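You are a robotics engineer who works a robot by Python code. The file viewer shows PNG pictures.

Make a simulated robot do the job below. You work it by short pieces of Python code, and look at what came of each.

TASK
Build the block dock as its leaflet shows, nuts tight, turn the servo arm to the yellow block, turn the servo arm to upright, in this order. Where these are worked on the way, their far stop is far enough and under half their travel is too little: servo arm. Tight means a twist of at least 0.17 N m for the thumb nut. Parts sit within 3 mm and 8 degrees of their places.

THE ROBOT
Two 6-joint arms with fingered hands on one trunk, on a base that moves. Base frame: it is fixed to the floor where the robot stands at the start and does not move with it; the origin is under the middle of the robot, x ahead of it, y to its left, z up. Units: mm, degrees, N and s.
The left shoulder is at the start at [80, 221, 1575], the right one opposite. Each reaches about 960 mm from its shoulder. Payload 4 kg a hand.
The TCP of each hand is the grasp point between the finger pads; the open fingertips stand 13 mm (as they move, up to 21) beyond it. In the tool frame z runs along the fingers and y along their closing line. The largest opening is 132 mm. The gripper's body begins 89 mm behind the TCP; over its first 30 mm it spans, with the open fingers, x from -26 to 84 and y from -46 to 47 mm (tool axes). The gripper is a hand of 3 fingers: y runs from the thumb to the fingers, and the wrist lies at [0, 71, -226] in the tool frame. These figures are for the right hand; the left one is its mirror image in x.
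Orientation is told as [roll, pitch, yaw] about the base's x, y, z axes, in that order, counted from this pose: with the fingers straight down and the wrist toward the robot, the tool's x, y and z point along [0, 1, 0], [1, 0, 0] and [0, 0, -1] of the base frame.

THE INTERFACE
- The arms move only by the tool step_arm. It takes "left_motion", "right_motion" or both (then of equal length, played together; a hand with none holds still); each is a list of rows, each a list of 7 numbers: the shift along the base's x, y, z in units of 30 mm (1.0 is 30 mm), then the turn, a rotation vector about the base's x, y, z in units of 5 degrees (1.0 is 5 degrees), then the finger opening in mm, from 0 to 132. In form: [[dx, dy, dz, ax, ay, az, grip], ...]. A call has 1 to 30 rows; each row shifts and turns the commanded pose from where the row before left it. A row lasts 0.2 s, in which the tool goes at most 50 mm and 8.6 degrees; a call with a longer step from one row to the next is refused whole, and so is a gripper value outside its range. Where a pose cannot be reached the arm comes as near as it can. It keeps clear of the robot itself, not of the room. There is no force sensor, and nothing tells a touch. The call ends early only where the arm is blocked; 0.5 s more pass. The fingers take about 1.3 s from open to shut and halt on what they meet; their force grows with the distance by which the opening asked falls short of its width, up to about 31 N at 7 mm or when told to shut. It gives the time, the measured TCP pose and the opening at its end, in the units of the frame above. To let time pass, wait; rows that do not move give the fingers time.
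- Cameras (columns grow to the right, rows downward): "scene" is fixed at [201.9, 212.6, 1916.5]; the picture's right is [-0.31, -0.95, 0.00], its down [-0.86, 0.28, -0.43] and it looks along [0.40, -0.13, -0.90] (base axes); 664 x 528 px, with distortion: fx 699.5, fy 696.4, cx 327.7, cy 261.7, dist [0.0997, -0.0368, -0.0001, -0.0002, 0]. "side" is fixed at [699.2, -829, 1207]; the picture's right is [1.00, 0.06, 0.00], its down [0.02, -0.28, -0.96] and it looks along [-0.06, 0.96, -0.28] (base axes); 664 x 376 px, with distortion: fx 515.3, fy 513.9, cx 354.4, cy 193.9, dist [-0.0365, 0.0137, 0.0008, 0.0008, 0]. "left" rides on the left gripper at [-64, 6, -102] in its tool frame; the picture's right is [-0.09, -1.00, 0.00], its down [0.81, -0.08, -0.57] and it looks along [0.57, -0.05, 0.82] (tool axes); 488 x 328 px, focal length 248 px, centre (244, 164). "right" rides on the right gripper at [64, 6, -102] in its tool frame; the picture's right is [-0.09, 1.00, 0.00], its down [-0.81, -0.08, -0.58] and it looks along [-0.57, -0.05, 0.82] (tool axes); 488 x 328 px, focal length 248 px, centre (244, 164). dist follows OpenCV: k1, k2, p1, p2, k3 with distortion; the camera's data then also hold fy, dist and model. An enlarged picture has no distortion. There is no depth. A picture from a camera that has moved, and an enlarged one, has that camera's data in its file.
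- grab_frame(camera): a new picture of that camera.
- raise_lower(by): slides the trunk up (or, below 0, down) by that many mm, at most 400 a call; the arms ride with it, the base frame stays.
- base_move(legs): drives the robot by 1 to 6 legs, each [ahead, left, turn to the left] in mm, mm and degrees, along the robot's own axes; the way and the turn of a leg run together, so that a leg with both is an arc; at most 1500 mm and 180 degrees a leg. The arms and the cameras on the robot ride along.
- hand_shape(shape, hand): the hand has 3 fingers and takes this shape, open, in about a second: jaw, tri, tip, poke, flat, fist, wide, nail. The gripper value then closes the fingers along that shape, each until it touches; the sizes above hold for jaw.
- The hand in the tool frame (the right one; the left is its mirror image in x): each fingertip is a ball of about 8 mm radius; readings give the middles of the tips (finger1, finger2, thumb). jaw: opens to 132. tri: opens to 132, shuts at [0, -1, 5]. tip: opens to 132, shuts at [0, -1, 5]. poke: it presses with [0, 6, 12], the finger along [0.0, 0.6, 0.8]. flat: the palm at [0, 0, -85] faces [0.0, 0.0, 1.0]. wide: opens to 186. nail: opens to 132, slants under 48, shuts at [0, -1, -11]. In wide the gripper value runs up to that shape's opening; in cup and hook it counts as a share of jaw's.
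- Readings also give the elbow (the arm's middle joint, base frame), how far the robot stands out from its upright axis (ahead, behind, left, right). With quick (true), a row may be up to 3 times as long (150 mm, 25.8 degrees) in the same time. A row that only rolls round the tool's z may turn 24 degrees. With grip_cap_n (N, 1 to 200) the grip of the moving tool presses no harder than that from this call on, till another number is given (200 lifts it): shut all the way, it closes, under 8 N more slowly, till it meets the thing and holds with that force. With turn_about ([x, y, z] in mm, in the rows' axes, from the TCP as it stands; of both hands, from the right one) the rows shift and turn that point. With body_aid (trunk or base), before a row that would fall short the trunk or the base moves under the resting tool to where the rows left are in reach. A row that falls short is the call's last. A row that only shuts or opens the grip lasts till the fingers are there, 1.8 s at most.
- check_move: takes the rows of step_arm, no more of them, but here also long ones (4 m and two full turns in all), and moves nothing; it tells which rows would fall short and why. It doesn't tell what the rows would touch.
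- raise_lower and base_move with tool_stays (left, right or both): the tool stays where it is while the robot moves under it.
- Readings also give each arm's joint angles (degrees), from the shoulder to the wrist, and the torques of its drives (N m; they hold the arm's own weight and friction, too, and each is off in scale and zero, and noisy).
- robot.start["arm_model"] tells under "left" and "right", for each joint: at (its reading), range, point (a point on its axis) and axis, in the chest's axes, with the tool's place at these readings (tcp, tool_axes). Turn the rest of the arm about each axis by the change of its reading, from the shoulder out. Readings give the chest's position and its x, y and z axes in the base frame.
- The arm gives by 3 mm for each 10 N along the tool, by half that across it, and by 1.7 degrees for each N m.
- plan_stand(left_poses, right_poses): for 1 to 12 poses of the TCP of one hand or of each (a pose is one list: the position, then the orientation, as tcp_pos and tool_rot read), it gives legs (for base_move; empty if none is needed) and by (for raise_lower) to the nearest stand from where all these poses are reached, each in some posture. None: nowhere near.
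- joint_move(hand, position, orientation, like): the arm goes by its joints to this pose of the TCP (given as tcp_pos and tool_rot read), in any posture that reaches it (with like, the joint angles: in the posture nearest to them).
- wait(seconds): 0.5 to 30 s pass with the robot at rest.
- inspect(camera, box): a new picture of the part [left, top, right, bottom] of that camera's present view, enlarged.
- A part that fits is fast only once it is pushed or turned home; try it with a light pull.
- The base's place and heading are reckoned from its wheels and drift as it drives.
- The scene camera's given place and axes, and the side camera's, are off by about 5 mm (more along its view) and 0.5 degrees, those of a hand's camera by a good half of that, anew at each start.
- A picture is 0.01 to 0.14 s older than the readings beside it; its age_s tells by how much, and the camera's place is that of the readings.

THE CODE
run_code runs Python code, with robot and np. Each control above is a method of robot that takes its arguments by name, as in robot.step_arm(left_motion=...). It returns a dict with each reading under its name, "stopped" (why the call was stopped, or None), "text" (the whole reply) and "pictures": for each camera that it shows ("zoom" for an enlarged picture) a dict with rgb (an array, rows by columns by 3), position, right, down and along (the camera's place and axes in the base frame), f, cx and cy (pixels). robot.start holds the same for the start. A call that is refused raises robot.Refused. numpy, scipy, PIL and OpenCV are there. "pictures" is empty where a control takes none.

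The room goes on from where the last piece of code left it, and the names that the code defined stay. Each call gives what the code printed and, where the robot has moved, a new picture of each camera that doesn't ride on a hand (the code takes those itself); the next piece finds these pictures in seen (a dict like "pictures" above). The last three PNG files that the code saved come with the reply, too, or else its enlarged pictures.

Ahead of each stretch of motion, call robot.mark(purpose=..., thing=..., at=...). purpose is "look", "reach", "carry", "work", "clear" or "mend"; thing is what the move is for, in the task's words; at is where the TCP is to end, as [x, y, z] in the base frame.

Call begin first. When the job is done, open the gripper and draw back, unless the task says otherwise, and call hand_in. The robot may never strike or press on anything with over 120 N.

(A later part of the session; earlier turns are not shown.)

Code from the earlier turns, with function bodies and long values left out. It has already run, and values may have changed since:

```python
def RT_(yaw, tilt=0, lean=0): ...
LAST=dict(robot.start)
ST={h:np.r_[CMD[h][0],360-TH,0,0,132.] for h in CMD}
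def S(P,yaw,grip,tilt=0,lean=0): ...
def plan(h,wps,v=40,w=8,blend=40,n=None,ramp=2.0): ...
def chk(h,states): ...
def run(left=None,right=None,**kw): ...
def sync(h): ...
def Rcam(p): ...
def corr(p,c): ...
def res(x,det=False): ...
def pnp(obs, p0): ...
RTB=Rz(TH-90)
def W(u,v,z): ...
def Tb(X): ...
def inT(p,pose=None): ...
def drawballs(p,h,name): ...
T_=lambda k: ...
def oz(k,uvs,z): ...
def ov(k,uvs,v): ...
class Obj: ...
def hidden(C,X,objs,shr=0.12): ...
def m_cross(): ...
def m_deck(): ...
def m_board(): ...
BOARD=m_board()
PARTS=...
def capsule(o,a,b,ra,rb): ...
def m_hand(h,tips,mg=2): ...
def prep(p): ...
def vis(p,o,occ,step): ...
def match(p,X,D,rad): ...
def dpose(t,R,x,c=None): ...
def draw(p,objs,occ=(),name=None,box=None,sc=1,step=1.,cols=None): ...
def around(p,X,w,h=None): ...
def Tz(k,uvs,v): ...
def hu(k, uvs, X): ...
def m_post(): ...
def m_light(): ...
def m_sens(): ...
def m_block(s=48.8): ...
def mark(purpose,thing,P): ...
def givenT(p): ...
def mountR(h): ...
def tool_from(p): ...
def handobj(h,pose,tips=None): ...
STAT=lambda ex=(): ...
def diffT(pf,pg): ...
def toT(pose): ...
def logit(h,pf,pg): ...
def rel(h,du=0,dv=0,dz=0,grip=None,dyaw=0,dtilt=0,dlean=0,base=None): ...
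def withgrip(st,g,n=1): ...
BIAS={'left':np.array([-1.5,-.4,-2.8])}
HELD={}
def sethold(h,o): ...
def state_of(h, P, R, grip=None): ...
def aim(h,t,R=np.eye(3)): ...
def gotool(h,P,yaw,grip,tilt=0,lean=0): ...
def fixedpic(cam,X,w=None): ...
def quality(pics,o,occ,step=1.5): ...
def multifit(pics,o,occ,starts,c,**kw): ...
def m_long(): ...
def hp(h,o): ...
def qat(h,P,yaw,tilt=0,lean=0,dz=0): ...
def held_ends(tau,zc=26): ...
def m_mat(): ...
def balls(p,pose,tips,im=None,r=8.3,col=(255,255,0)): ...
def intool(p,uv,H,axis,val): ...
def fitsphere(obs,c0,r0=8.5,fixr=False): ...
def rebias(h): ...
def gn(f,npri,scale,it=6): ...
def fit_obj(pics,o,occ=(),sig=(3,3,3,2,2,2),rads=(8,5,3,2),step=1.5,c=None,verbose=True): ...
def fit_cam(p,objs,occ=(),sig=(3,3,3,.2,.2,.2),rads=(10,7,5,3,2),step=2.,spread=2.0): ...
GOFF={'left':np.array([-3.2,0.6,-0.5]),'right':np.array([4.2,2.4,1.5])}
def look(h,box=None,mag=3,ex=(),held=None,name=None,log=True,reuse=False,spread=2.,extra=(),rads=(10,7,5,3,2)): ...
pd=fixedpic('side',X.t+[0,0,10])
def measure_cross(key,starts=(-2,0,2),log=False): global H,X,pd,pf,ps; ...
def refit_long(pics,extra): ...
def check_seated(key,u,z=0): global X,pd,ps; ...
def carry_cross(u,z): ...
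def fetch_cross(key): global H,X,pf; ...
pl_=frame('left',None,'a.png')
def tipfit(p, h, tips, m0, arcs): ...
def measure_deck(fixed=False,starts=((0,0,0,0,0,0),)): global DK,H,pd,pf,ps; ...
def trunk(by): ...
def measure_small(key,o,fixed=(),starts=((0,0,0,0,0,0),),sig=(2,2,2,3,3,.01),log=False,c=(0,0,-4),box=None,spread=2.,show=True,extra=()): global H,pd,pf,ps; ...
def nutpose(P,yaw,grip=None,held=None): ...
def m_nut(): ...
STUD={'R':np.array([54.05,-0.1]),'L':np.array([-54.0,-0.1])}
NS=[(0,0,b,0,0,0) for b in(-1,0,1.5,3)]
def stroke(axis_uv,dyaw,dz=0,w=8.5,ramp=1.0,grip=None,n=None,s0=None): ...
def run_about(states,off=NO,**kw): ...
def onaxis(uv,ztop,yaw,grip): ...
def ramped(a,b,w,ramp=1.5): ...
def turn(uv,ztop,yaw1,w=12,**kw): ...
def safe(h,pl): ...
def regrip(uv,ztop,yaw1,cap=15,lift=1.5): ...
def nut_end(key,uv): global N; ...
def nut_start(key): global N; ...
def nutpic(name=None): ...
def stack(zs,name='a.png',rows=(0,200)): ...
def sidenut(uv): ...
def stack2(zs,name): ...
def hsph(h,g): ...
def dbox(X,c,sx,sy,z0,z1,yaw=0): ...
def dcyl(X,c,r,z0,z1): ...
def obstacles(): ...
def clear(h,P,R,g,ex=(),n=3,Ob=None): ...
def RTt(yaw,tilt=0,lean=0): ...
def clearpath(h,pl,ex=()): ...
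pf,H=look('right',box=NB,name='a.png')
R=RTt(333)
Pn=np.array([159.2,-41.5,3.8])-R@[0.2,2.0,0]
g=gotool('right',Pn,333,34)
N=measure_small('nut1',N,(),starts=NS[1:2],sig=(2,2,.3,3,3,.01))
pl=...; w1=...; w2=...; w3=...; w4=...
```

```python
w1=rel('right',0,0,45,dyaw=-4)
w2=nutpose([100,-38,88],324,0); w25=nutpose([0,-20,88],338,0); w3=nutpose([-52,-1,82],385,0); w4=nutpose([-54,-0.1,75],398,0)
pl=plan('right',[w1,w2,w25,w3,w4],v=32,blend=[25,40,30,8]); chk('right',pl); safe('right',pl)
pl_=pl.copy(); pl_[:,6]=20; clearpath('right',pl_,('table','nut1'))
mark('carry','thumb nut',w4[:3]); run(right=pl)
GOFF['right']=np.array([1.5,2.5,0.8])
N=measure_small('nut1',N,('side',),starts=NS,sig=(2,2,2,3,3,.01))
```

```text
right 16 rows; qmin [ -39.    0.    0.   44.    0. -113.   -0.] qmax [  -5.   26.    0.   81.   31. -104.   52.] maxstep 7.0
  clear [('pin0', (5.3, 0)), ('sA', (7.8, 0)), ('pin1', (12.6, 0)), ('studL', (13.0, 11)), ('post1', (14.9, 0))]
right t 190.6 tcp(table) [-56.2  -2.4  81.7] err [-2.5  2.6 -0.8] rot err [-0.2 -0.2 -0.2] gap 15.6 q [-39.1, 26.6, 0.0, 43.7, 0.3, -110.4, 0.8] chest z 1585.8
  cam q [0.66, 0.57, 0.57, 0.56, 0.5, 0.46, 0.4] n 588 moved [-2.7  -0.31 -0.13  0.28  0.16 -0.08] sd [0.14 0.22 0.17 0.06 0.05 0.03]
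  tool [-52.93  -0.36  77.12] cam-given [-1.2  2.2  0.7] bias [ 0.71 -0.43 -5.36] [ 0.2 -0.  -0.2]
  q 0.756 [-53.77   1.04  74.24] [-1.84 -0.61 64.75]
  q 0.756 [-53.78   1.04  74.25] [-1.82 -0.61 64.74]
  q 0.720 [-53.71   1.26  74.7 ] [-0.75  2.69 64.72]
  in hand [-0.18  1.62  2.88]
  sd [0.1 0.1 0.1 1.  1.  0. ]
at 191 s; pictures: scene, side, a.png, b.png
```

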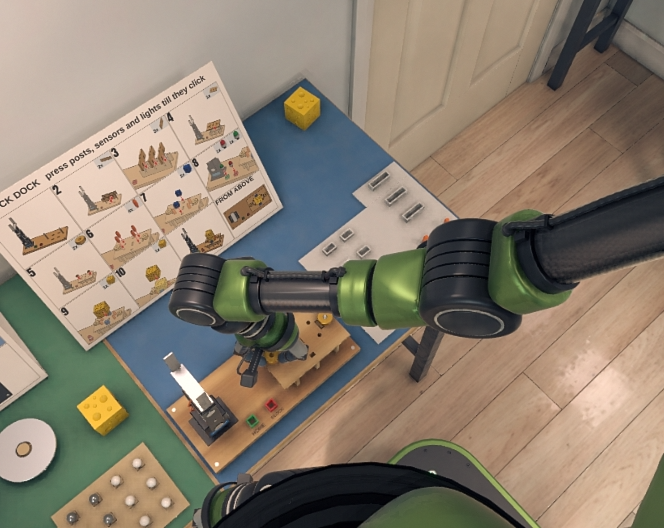

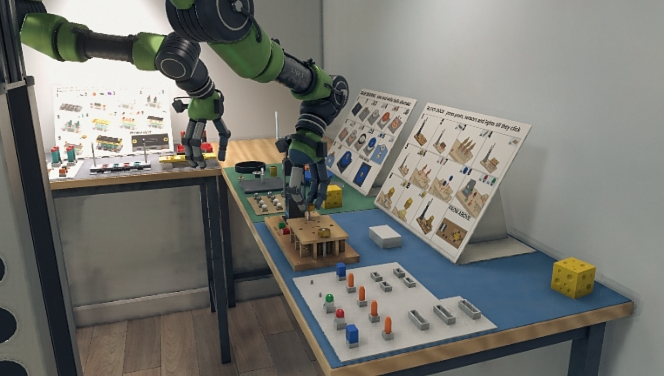

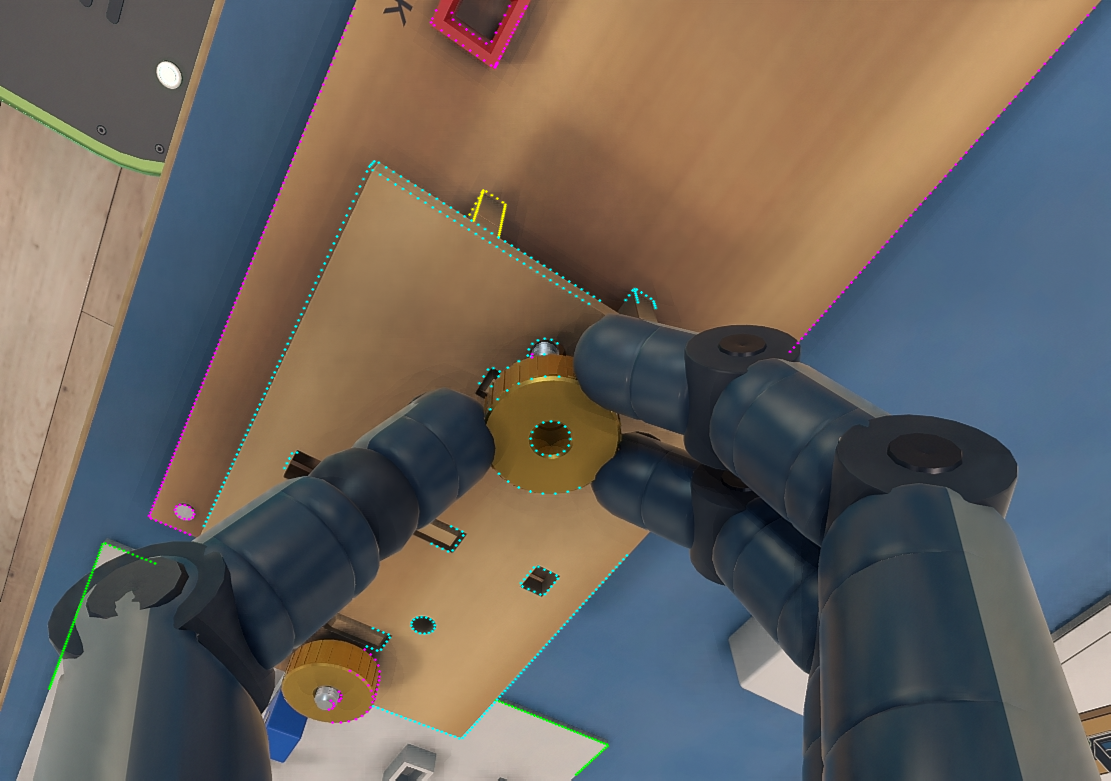

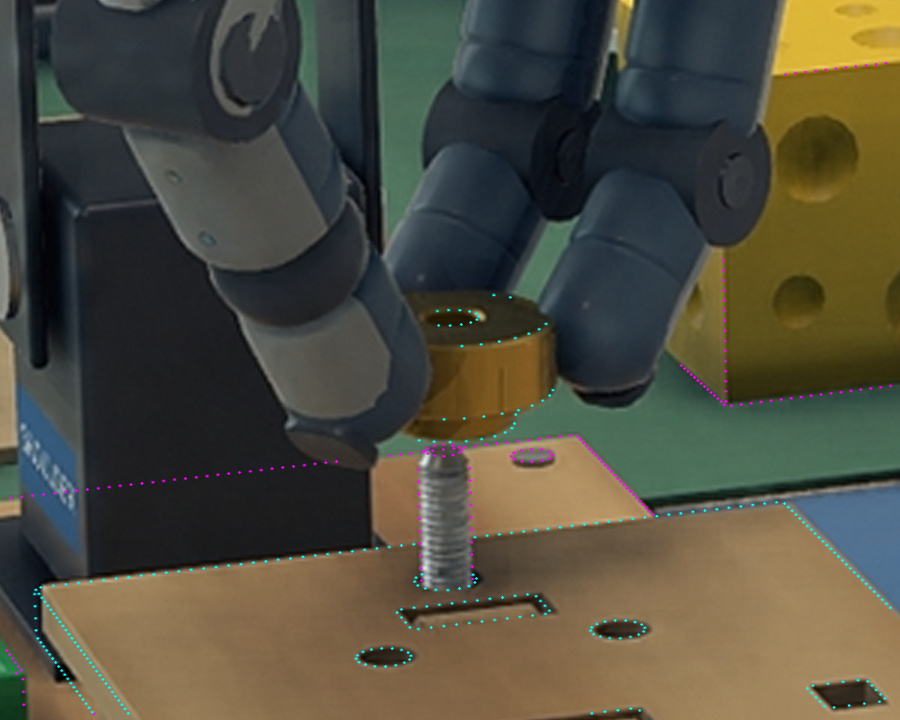

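```python
bot=N.t+N.R@[0,0,-11]; d=np.array(STUD['L'])-bot[:2]; print(d)
w1=rel('right',d[0],d[1],-2.0); w2=rel('right',d[0],d[1],-(74.24-58.0))
pl=plan('right',[w1,w2],v=3.5,blend=0.5,ramp=1.0); mark('carry','thumb nut',w2[:3]); run(right=pl)
GOFF['right']=np.array([-1,2.2,0.7])
N=measure_small('nut1',N,('side',),starts=NS,sig=(2,2,2,3,3,.01))
```

```text
[-0.6 -1.1]
right t 192.3 tcp(table) [-56.6  -3.1  67.4] err [-2.1  2.4  1.2] rot err [-0.1 -0.3 -0.2] gap 15.9 q [-39.2, 28.8, 0.0, 37.1, 0.3, -106.0, 0.9] chest z 1585.8
  cam q [0.63, 0.63, 0.63, 0.63, 0.63, 0.56, 0.56] n 533 moved [ 1.33 -0.52  0.68  0.26 -0.05  0.07] sd [0.14 0.22 0.14 0.07 0.05 0.03]
  tool [-53.26  -0.89  61.77] cam-given [0.3 1.7 1.4] bias [ 0.97  0.14 -4.48] [ 0.3 -0.1 -0.1]
  q 0.768 [-54.88  -0.1   61.3 ] [-10.42  -4.66  65.22]
  q 0.731 [-54.86   0.08  61.95] [-8.48 -1.28 65.06]
  q 0.377 [-53.78   0.47  58.89] [-5.65 -4.04 65.06]
  in hand [0.79 1.61 0.47]
  sd [0.2 0.1 0.2 1.  1.2 0. ]
at 192 s; pictures: scene, side, a.png, b.png
```

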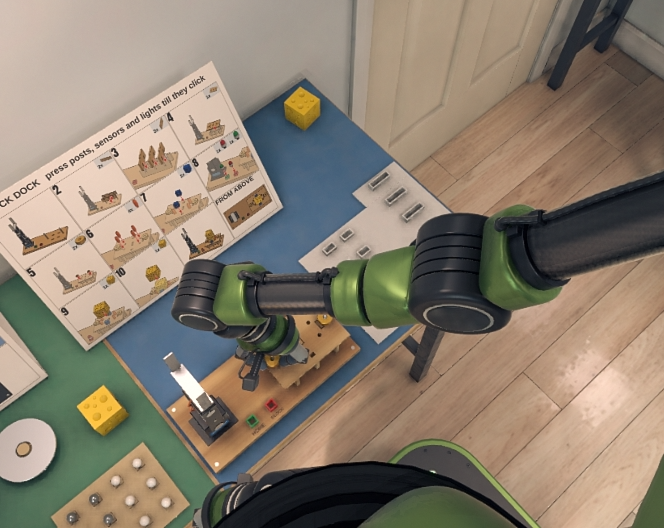

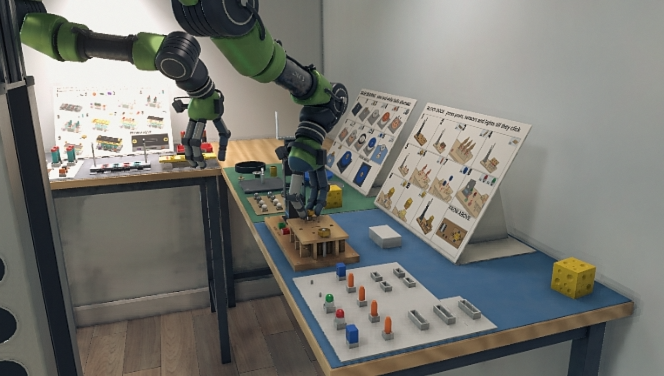

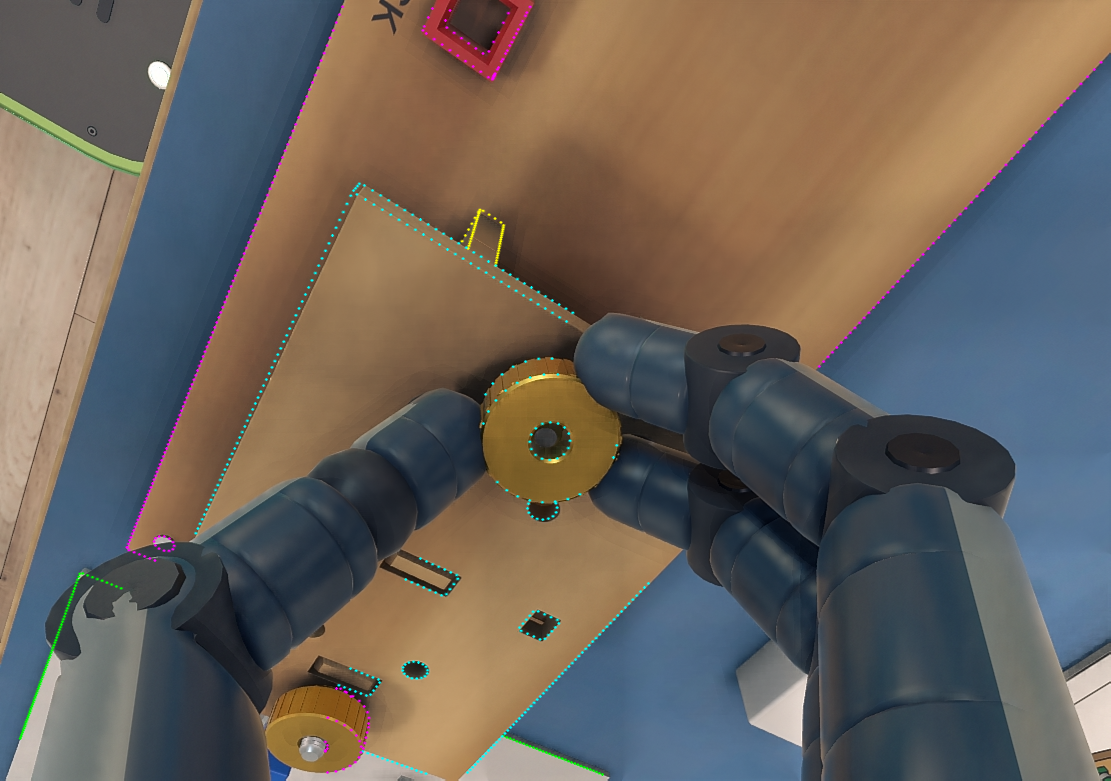

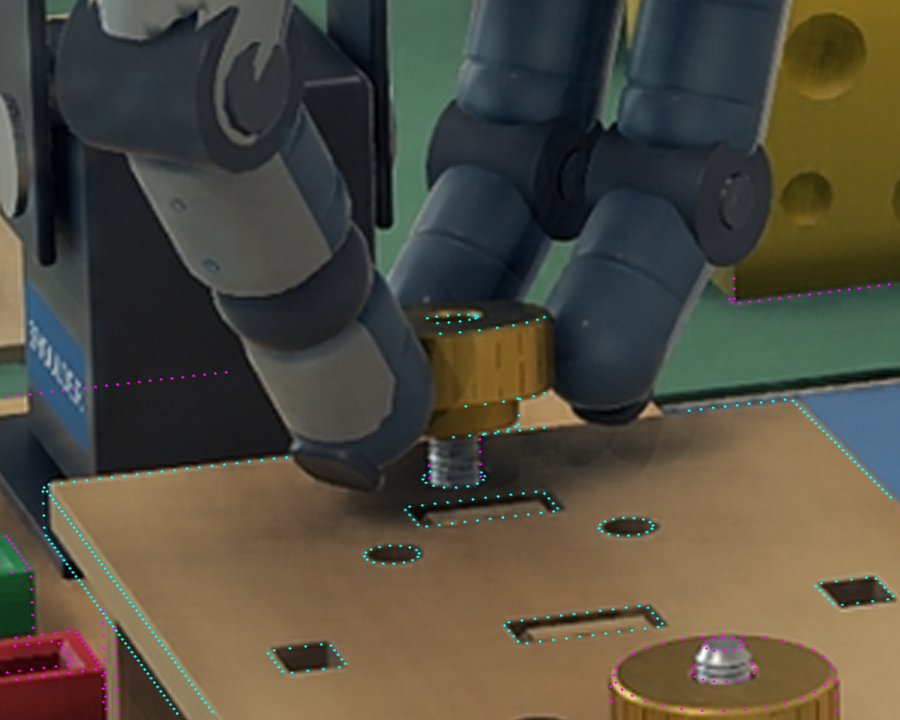

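```python
AXB=np.array([0.9,-0.2]); ZB=-5.3
o=ST['right'].copy(); o[6]=30; mark('mend','thumb nut',o[:3]); run(right=np.array([o]))
HELD['right']=(np.array([0.3,1.2,2.2]),RTt(398).T); GOFF['right']=np.array([0,2,1.0])
N=measure_small('nut1',N,('side',),starts=list(NS)+[(0,0,1.5,6,0,0),(0,0,1.5,-6,0,0),(0,0,1.5,0,6,0),(0,0,1.5,0,-6,0)],sig=(2,2,2,4,4,.01))
```

```text
right t 194.2 tcp(table) [-56.4  -3.4  67.4] err [-2.4  2.2  1.2] rot err [-0.2 -0.2 -0.2] gap 28.8 q [-39.2, 28.7, 0.0, 37.4, 0.3, -106.2, 0.9] chest z 1585.8
  cam q [0.64, 0.64, 0.64, 0.64, 0.64, 0.64, 0.64] n 521 moved [ 0.07 -0.5   0.4   0.33 -0.03  0.11] sd [0.14 0.26 0.15 0.08 0.05 0.04]
  tool [-53.38  -1.28  61.78] cam-given [0.1 1.5 1.4] bias [ 0.85 -0.26 -4.46] [ 0.3 -0.1 -0. ]
  q 0.720 [-53.79  -0.26  59.16] [ 1.48 -1.29 -0.07]
  q 0.720 [-53.79  -0.26  59.16] [ 1.48 -1.29 -0.06]
  q 0.720 [-53.79  -0.27  59.16] [ 1.53 -1.28 -0.07]
  in hand [-0.29  1.05  2.63]
  sd [0.1 0.1 0.1 0.8 0.6 0. ]
at 194 s; pictures: scene, side, a.png, b.png
```

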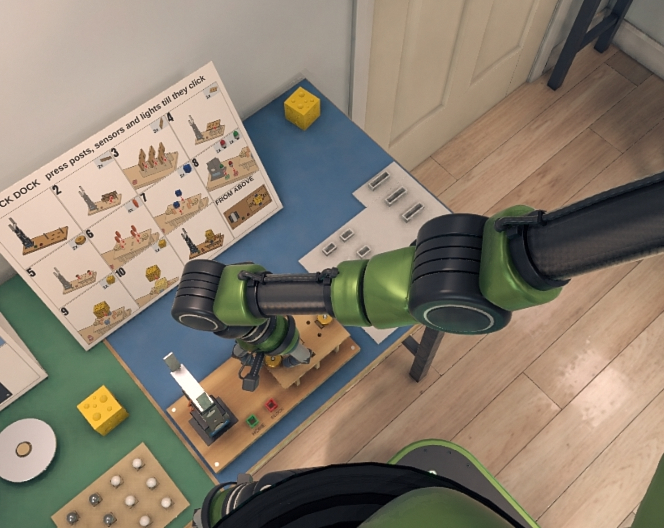

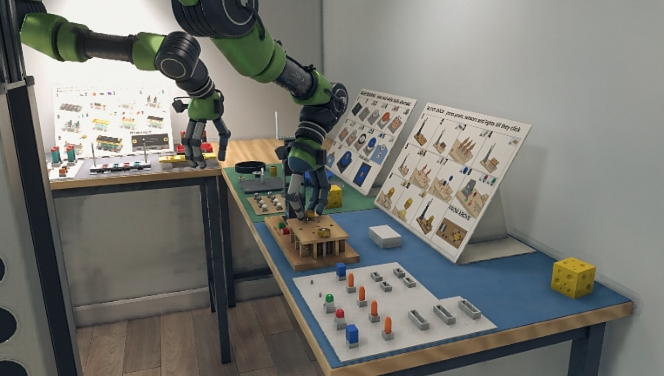

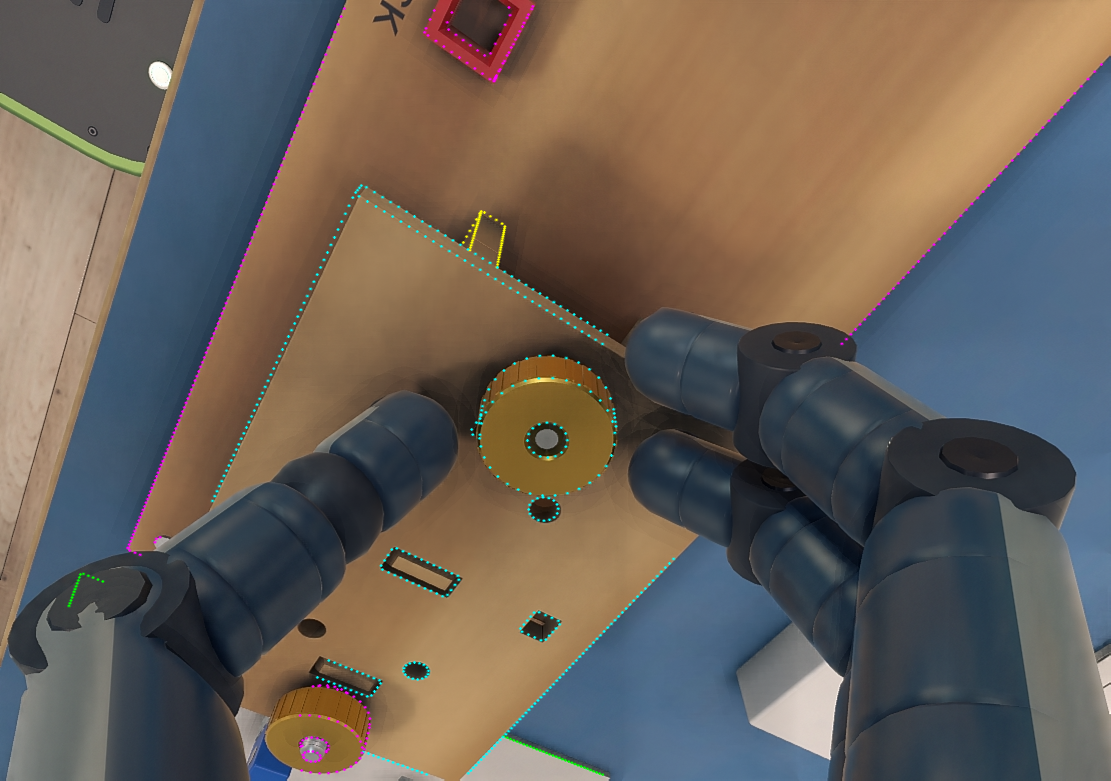

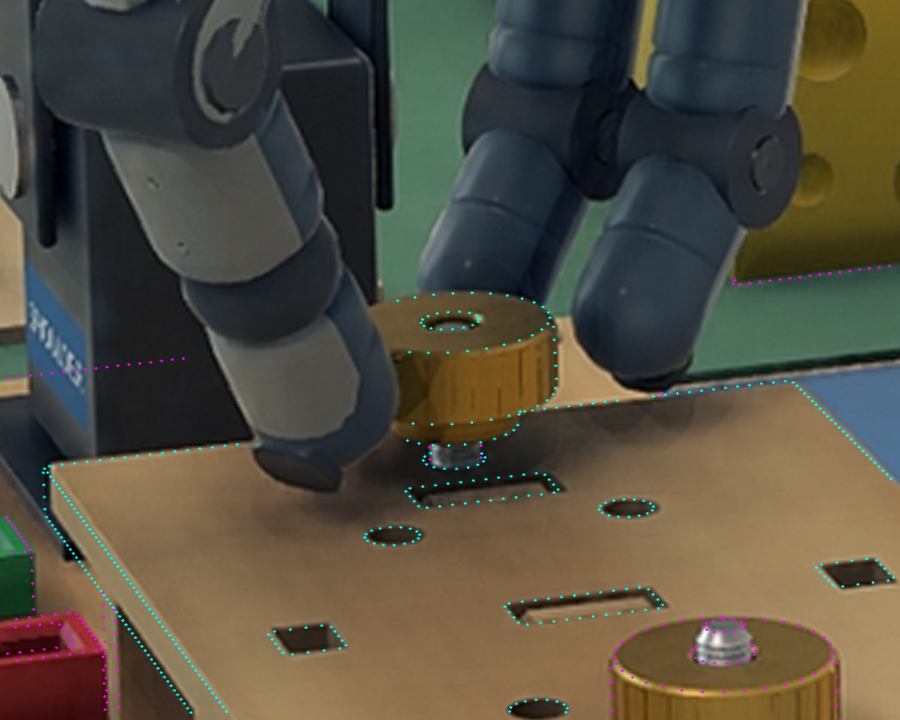

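```python
NO=np.array([0.3,2.3,2.0]); AXB=np.array([0.9,-0.2]); ZB=-4.7
SL=STUD['L']
st=np.array([onaxis(SL,58.6,398,26),onaxis(SL,58.6,398,0)]); mark('work','thumb nut',st[-1][:3])
run_about(safe('right',st),off=NO,grip_cap_n=14)
ys=ramped(398,234,12); zs=np.interp(np.arange(len(ys)),[0,2,len(ys)-1],[57.6,57.1,57.2])
st=np.array([onaxis(SL,z,y,0) for y,z in zip(ys,zs)]); chk('right',st); clearpath('right',st,('nut1','studL','deck'))
run_about(safe('right',st),off=NO)
nut_end('nut1',SL)
```

```text
right t 195.6 tcp(table) [-55.4  -4.5  65.7] err [-3.   2.1  0.4] rot err [-0.2 -0.2 -0.2] gap 16.5 q [-39.1, 28.2, 0.0, 38.0, 0.3, -106.3, 0.8] chest z 1585.8
   torques [1.03, 24.4, -1.6, 7.48, 0.27, -0.7, -0.01] tips [[11.4, 15.7, 5.3], [-12.1, 16.2, 4.7], [0.1, -15.0, 2.5]]
right 16 rows; qmin [ -38.    2.    0.   37.    2. -106.    3.] qmax [-30.  29.   0.  75.  42. -40. 151.] maxstep 16.0
  clear [('servo', (23.2, 3)), ('board', (43.8, 2)), ('sockR', (50.1, 7)), ('table', (55.0, 2))]
right t 199.4 tcp(table) [-59.4  -0.2  65.4] err [-1.4  2.4  1.5] rot err [ 0.   0.2 -0.2] gap 16.4 q [-36.3, 1.9, 0.0, 75.2, 18.3, -40.0, 152.0] chest z 1585.8
   torques [0.99, 9.97, -1.28, 7.68, 0.22, -0.2, 0.16] tips [[11.4, 15.7, 5.3], [-11.3, 14.9, 4.6], [0.1, -15.0, 2.5]]
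  cam q [0.73, 0.73, 0.73, 0.73, 0.71, 0.39, 0.28] n 520 moved [ 1.12 -2.93  0.53  0.38 -0.03  0.07] sd [0.15 0.18 0.13 0.07 0.05 0.03]
  tool [-56.21   0.27  59.78] cam-given [5.3 0.4 1.7] bias [ 0.73 -0.94 -4.12] [ 0.2  0.1 -0.1]
  q 0.725 [-53.62  -0.35  59.03] [-0.7   0.63 -0.08]
  q 0.725 [-53.61  -0.34  59.06] [-0.69  0.63 -0.07]
  q 0.724 [-53.62  -0.35  59.01] [-0.7   0.62 -0.08]
  in hand [1.02 2.45 0.75]
  sd [0.2 0.2 0.4 0.7 0.8 0. ]
at 199 s; pictures: scene, side, a.png, b.png
```

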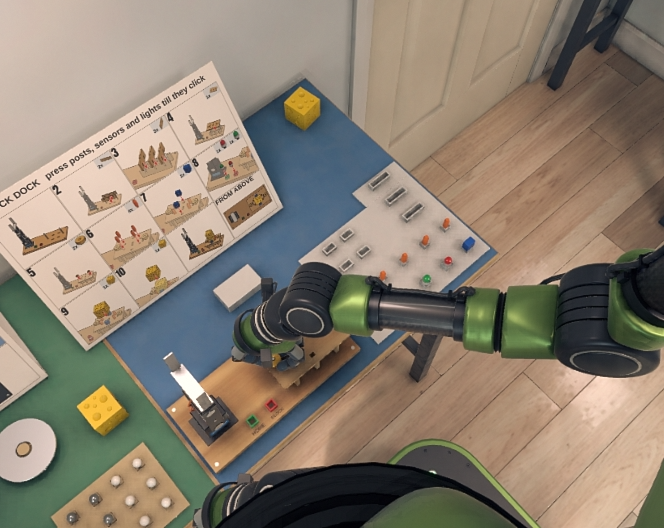

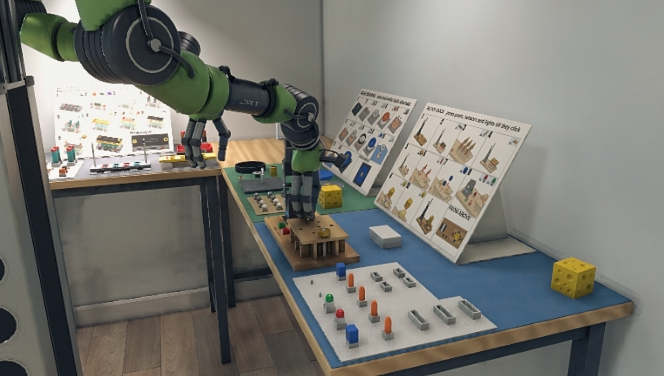

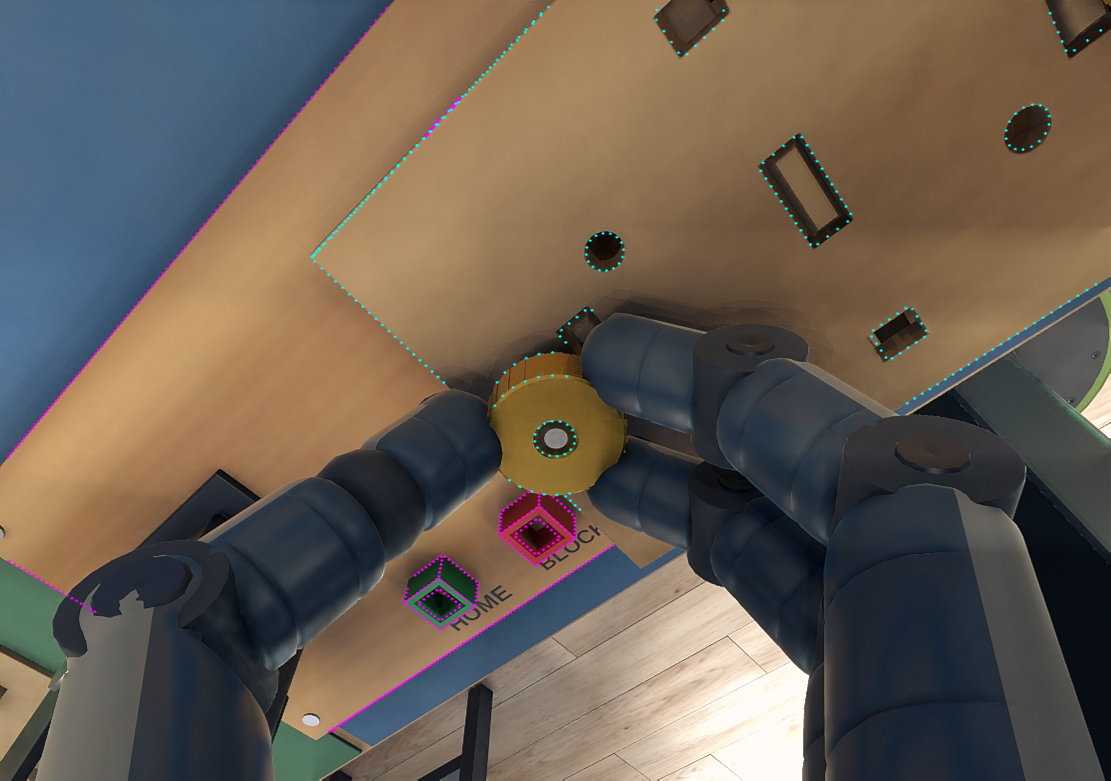

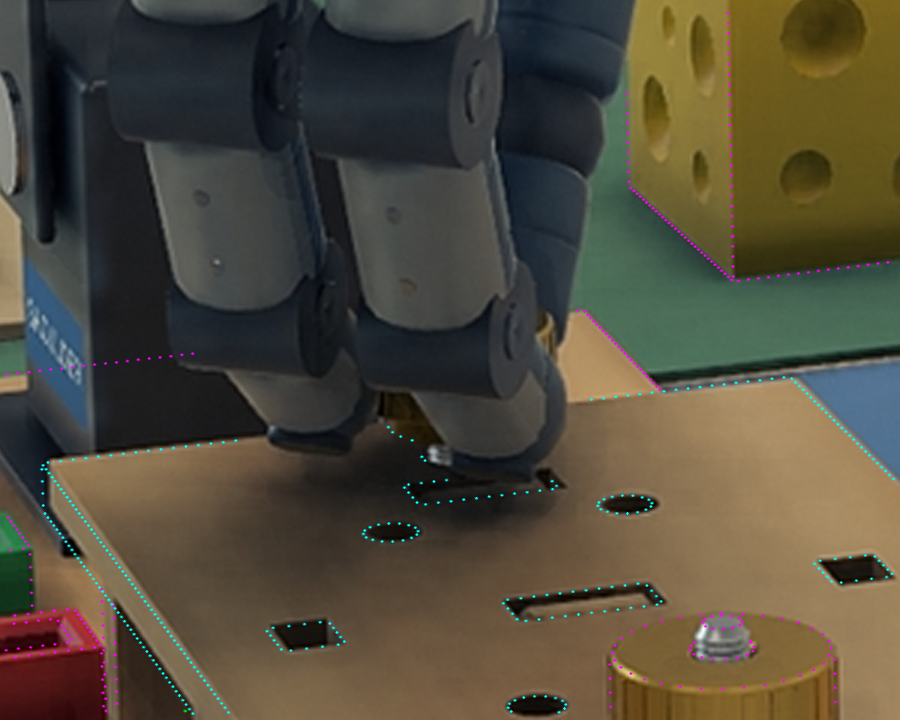

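```python
def nutL(key='nut1'):
    global N
    GOFF['right']=np.array([0,2,1.0]); HELD['right']=(NO.copy(),(RTB.T@RT_(ST['right'][3])).T)
    N=measure_small(key,N,('side',),starts=NS,sig=(1,1,2,.5,.5,.01),show=False); draw(pd,[N,BOARD],[H],'b.png',box=around(pd,N.t+[0,0,-8],200,130),sc=4,step=2)
ZB=-4.9
regrip(SL,58.0,402,cap=14); nutL()
```

```text
right t 204.6 tcp(table) [-55.   -4.8  65.8] err [-3.4  1.8  0.9] rot err [-0.   0.2 -0.5] gap 16.5 q [-39.5, 28.5, 0.0, 37.1, -1.7, -105.7, -2.5] chest z 1585.8
   torques [1.22, 25.56, -1.08, 8.42, 0.01, -0.83, 0.09] tips [[12.2, 15.5, 4.8], [-12.0, 16.5, 5.9], [0.1, -15.0, 2.5]]
  cam q [0.67, 0.66, 0.66, 0.66, 0.66, 0.66, 0.66] n 487 moved [ 0.06 -0.99  0.02  0.26 -0.    0.13] sd [0.14 0.22 0.15 0.07 0.05 0.03]
  tool [-51.94  -2.46  59.13] cam-given [0.1 1.  1. ] bias [ 1.2  -1.06 -5.77] [ 0.1  0.2 -0.3]
  q 0.765 [-53.71  -0.49  58.85] [ 0.93 -0.58 -0.3 ]
  q 0.758 [-53.7   -0.5   58.86] [ 0.94 -0.56 -0.3 ]
  q 0.750 [-53.7   -0.5   58.85] [ 0.94 -0.57 -0.29]
  in hand [0.01 2.65 0.28]
  sd [0.1 0.1 0.1 0.7 0.7 0. ]
at 205 s; pictures: scene, side, b.png
```

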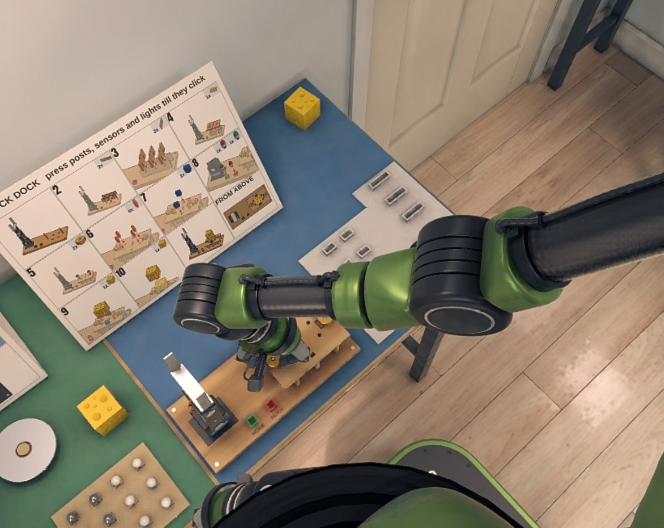

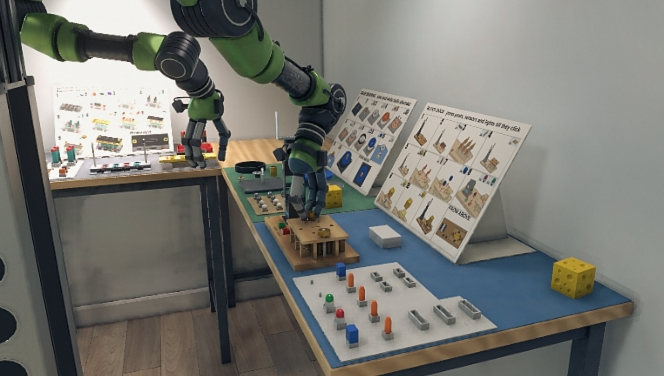

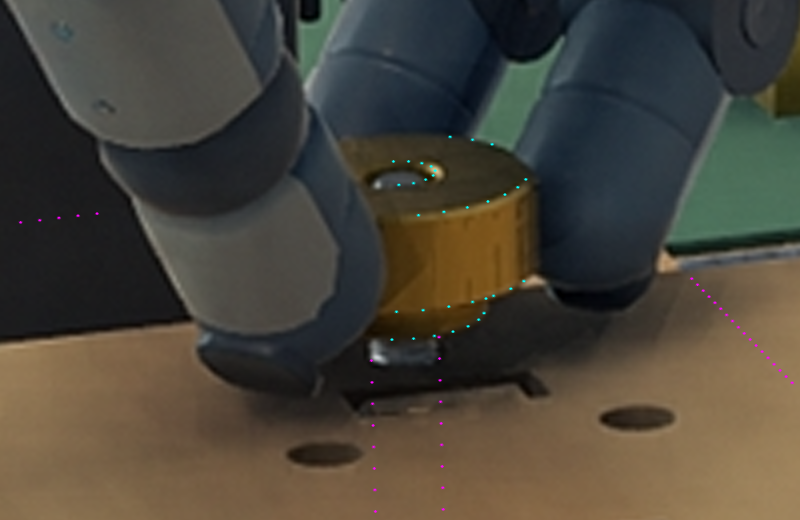

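```python
turn(SL,57.3,230); regrip(SL,57.7,402,cap=14); turn(SL,57.0,230); regrip(SL,57.3,402,cap=14); nutL()
```

```text
right t 208.4 tcp(table) [-58.   -0.8  63.7] err [-2.1  1.1 -0.5] rot err [ 0.1  0.2 -0.3] gap 16.5 q [-37.0, 1.6, 0.0, 75.5, 13.9, -38.6, 159.0] chest z 1585.1
   torques [-0.6, 12.96, -0.24, 9.25, 0.58, 0.18, 0.33] tips [[12.2, 15.5, 4.8], [-11.8, 14.6, 5.4], [0.0, -15.7, 3.0]]
right t 213.9 tcp(table) [-54.5  -5.5  63.1] err [-4.1  1.3 -1.5] rot err [-0.1 -0.2 -0.3] gap 16.0 q [-39.6, 28.4, 0.0, 37.4, -1.8, -105.7, -2.4] chest z 1584.0
   torques [1.33, 24.56, -0.95, 7.56, 0.23, -0.95, 0.01] tips [[12.0, 15.9, 5.1], [-12.5, 16.1, 4.8], [-0.8, -14.8, 2.4]]
right t 217.8 tcp(table) [-58.3  -0.9  62.2] err [-2.2  1.4 -1.7] rot err [-0.1  0.  -0.4] gap 16.2 q [-37.1, 1.7, 0.0, 75.3, 13.7, -38.5, 159.2] chest z 1584.0
   torques [2.16, 12.34, -0.48, 8.85, 0.23, 0.09, -0.19] tips [[12.1, 14.6, 4.9], [-10.9, 15.0, 4.7], [0.5, -15.8, 2.7]]
right t 223.3 tcp(table) [-53.6  -5.   64. ] err [-3.6  0.5 -0.2] rot err [ 0.   0.  -0.4] gap 16.9 q [-39.4, 28.4, 0.0, 37.3, -1.9, -105.5, -2.6] chest z 1584.0
   torques [1.44, 24.73, -0.55, 7.56, 0.24, -1.14, -0.02] tips [[12.1, 15.5, 5.4], [-12.3, 13.5, 5.2], [0.0, -15.1, 2.9]]
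  cam q [0.67, 0.67, 0.67, 0.67, 0.67, 0.67, 0.67] n 481 moved [ 0.12 -0.65  0.52  0.32  0.05  0.08] sd [0.14 0.22 0.15 0.07 0.05 0.03]
  tool [-50.89  -1.46  58.23] cam-given [0.1 1.3 1.5] bias [ 2.24 -0.05 -5.97] [ 0.3  0.2 -0.2]
  q 0.706 [-53.57  -0.58  57.82] [ 1.14 -0.46 -0.22]
  q 0.705 [-53.57  -0.58  57.82] [ 1.13 -0.46 -0.22]
  q 0.699 [-53.55  -0.58  57.84] [ 1.14 -0.37 -0.22]
  in hand [1.42 2.44 0.42]
  sd [0.1 0.1 0.1 0.7 0.7 0. ]
at 223 s; pictures: scene, side, b.png
```

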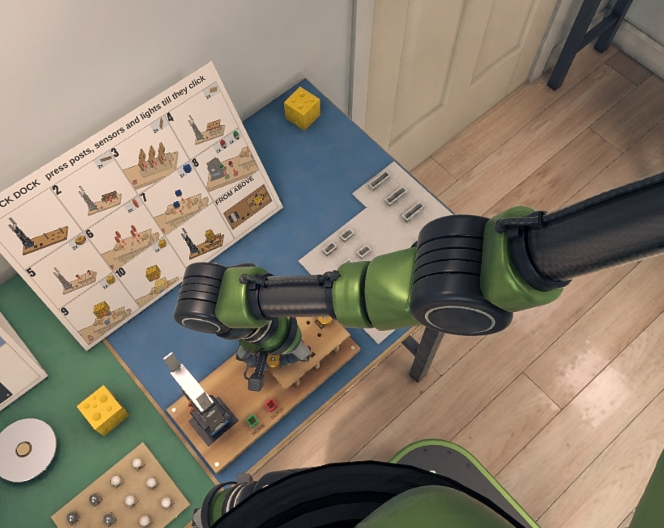

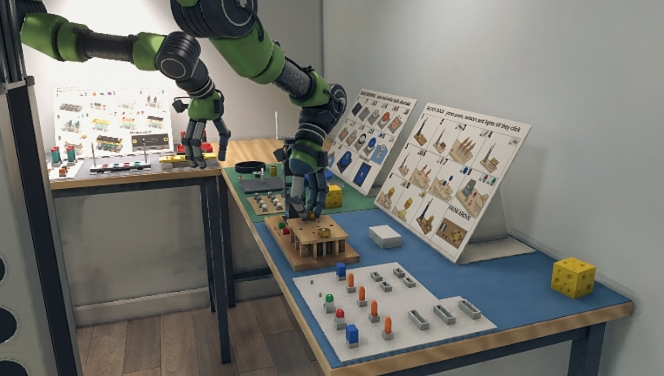

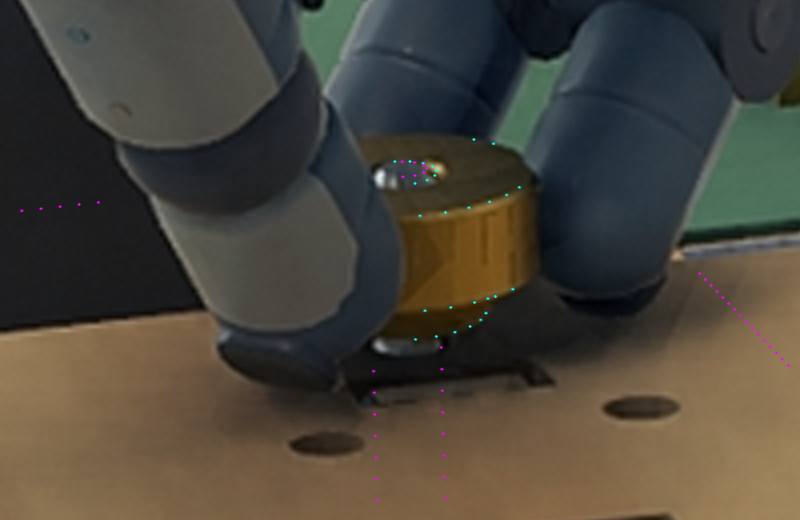

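```python
AXB=np.array([1.1,-0.4])
for zt,zr in((57.0,57.1),(56.8,56.9),(56.7,56.8),(56.6,56.7)):
    turn(SL,zt,230); regrip(SL,zr,402,cap=14)
nutL()
```

```text
right t 227.1 tcp(table) [-58.3  -1.1  64.7] err [-2.6  1.2  0.8] rot err [ 0.2  0.1 -0.4] gap 16.1 q [-36.9, 1.6, 0.0, 75.3, 14.2, -38.3, 158.8] chest z 1585.3
   torques [3.3, 17.34, -1.19, 11.72, -0.44, 1.75, -0.54] tips [[12.0, 15.3, 5.3], [-12.3, 13.5, 5.2], [0.3, -16.1, 3.5]]
right t 232.6 tcp(table) [-53.2  -2.7  63.2] err [-1.5 -0.2 -0.8] rot err [-0.1  0.1 -0.6] gap 15.4 q [-39.2, 28.7, 0.0, 36.6, -1.8, -105.3, -2.8] chest z 1584.6
   torques [1.22, 24.62, -0.44, 7.55, 0.24, -0.76, -0.03] tips [[11.6, 17.9, 4.4], [-12.3, 13.5, 5.2], [0.0, -16.2, 3.5]]
right t 236.5 tcp(table) [-60.2  -2.1  62.2] err [-3.7  3.2 -1.5] rot err [ 0.3  0.  -0.8] gap 15.9 q [-37.2, 1.5, 0.0, 75.4, 13.4, -38.0, 159.7] chest z 1584.3
   torques [2.6, 16.77, -0.54, 11.9, -0.19, 1.64, -0.38] tips [[12.3, 16.5, 5.7], [-12.3, 13.5, 5.2], [0.1, -14.7, 2.9]]
right t 242.0 tcp(table) [-53.8  -3.4  62.9] err [-2.2  0.4 -0.9] rot err [-0.3  0.1 -0.5] gap 15.2 q [-39.4, 29.1, 0.0, 35.9, -1.9, -105.1, -2.5] chest z 1585.7
   torques [0.2, 24.28, -0.48, 8.25, 0.25, -1.24, -0.11] tips [[12.3, 16.5, 5.7], [-12.3, 13.5, 5.2], [-0.1, -15.8, 3.3]]
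right t 245.9 tcp(table) [-58.9  -2.7  62.6] err [-4.2  1.9 -1. ] rot err [ 0.4 -0.1 -1. ] gap 14.1 q [-37.2, 1.4, 0.0, 75.5, 13.2, -37.9, 160.1] chest z 1585.6
   torques [3.26, 17.21, -0.03, 11.01, -0.22, 1.55, -0.42] tips [[11.7, 14.8, 6.8], [-12.4, 12.8, 4.6], [0.3, -15.9, 4.5]]
right t 251.4 tcp(table) [-52.   -2.4  63.3] err [-1.2 -1.4 -0.4] rot err [-0.1  0.  -0.6] gap 15.1 q [-39.2, 28.6, 0.0, 37.0, -1.9, -105.5, -2.6] chest z 1584.2
   torques [0.81, 25.72, -0.51, 8.08, 0.35, -0.4, -0.1] tips [[11.6, 17.4, 4.5], [-11.6, 14.3, 5.1], [-0.1, -14.4, 4.3]]
right t 255.3 tcp(table) [-59.5  -1.5  63.8] err [-3.1  2.5  0.3] rot err [ 0.1  0.3 -0.7] gap 14.6 q [-37.1, 1.7, 0.0, 75.2, 13.8, -38.4, 159.5] chest z 1584.0
   torques [4.01, 17.06, -1.08, 9.85, -0.68, 1.24, -0.81] tips [[12.7, 16.9, 5.4], [-12.5, 12.9, 4.0], [-0.1, -14.4, 4.3]]
right t 260.7 tcp(table) [-53.6  -2.9  63.8] err [-1.7  0.2  0.2] rot err [ 0.1 -0.1 -0.6] gap 14.1 q [-39.3, 28.4, 0.0, 37.3, -1.9, -105.5, -2.5] chest z 1585.3
   torques [1.3, 24.36, -0.57, 6.93, 0.28, -0.59, -0.13] tips [[11.6, 18.1, 5.4], [-11.3, 15.5, 5.8], [-0.1, -14.4, 4.3]]
  cam q [0.66, 0.66, 0.66, 0.66, 0.66, 0.66, 0.63] n 483 moved [ 0.97 -0.43 -0.16  0.33 -0.07 -0.01] sd [0.14 0.22 0.15 0.07 0.05 0.03]
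  tool [-49.86  -0.83  58.31] cam-given [1.  1.6 0.8] bias [ 3.48  0.38 -5.29] [ 0.4  0.2 -0.5]
  q 0.740 [-53.37  -0.52  56.15] [ 0.37  0.44 -0.51]
  q 0.735 [-53.39  -0.55  56.11] [ 0.63  0.29 -0.51]
  q 0.289 [-50.75   1.22  57.33] [ 0.56  0.06 -0.52]
  in hand [2.43 2.54 2.18]
  sd [0.1 0.1 0.2 0.8 0.7 0. ]
at 261 s; pictures: scene, side, b.png
```

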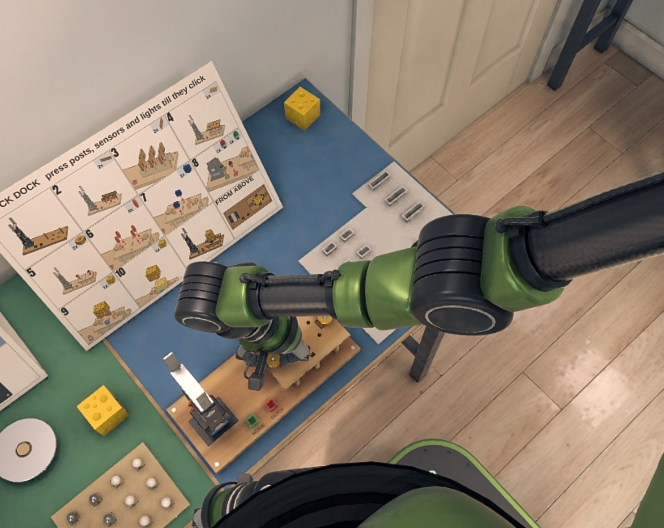

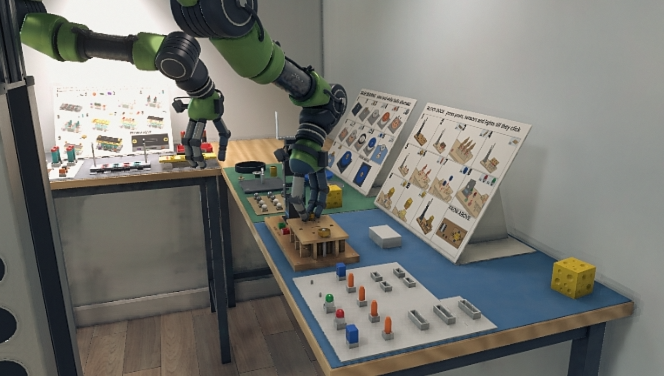

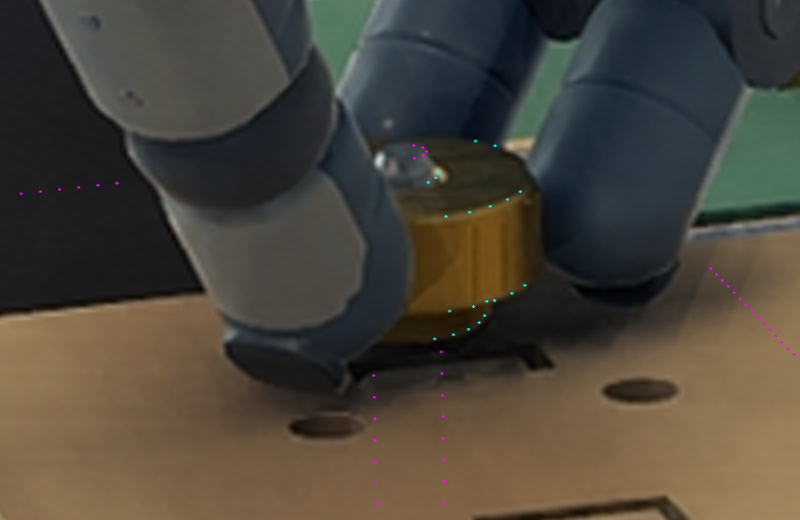

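```python
def turn2(uv,ztop,yaw1,w=12,**kw):
    return run_about(safe('right',np.array([onaxis(uv,ztop,y,0) for y in ramped(ST['right'][3],yaw1,w)])),off=NO,**kw)
def regrip2(uv,ztop,yaw1,cap=14):
    y0=ST['right'][3]; o=ST['right'].copy(); o[6]=42
    mid=S(W(uv[0]-AXB[0],uv[1]-AXB[1],ztop+3.5-ZB),y0,44); st=[o,mid]
    for y in ramped(y0,yaw1,20): s=mid.copy(); s[3]=y; st.append(s)
    st+=[onaxis(uv,ztop,yaw1,36),onaxis(uv,ztop,yaw1,0)]
    r=run(right=safe('right',np.array(st)),grip_cap_n=cap); print('   torques',LAST['right_joint torques'],'tips',LAST['right_fingertips'])
SL=(-53.4,-0.5); AXB=np.array([3.48,0.38]); NO=np.array([2.43,2.54,2.0]); ZB=-4.9
print(onaxis(SL,56.7,402,0)-ST['right'])
turn2(SL,56.6,230)
NO=np.array([0.6,2.4,2.0]); SL=(-53.6,-0.4)
regrip2(SL,56.6,402); nutL()
```

```text
[0.  0.1 0.  0.  0.  0.  0. ]
right t 264.6 tcp(table) [-60.1  -2.6  63. ] err [-1.5 -0.3 -0.5] rot err [ 0.1  0.3 -0.8] gap 14.0 q [-37.4, 1.6, 0.0, 75.4, 13.3, -38.3, 160.1] chest z 1585.3
   torques [1.0, 13.1, -0.88, 9.43, 0.13, 0.36, 0.14] tips [[11.9, 17.4, 5.0], [-12.1, 11.8, 3.6], [-0.1, -14.4, 4.3]]
right t 270.8 tcp(table) [-53.7  -4.1  63.6] err [-1.9 -1.4  0.1] rot err [-0.3  0.  -0.5] gap 16.3 q [-39.5, 29.0, 0.0, 36.2, -1.6, -105.3, -2.2] chest z 1585.3
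   torques [1.02, 28.71, -0.75, 8.42, 0.23, -0.53, 0.03] tips [[12.9, 15.4, 5.2], [-12.2, 16.1, 3.7], [0.6, -15.2, 2.3]]
  cam q [0.67, 0.67, 0.67, 0.67, 0.67, 0.67, 0.67] n 490 moved [ 0.77 -0.03 -0.41  0.33  0.01 -0.  ] sd [0.15 0.22 0.15 0.07 0.05 0.03]
  tool [-51.85  -2.51  58.15] cam-given [0.8 2.  0.6] bias [ 3.18 -0.34 -5.35] [ 0.2 -0.1 -0.5]
  q 0.794 [-53.56  -0.56  55.47] [ 0.95 -0.51 -0.53]
  q 0.793 [-53.59  -0.55  55.45] [ 0.97 -0.61 -0.53]
  q 0.790 [-53.54  -0.56  55.48] [ 0.9  -0.42 -0.53]
  in hand [0.01 2.59 2.68]
  sd [0.1 0.1 0.1 0.7 0.7 0. ]
at 271 s; pictures: scene, side, b.png
```

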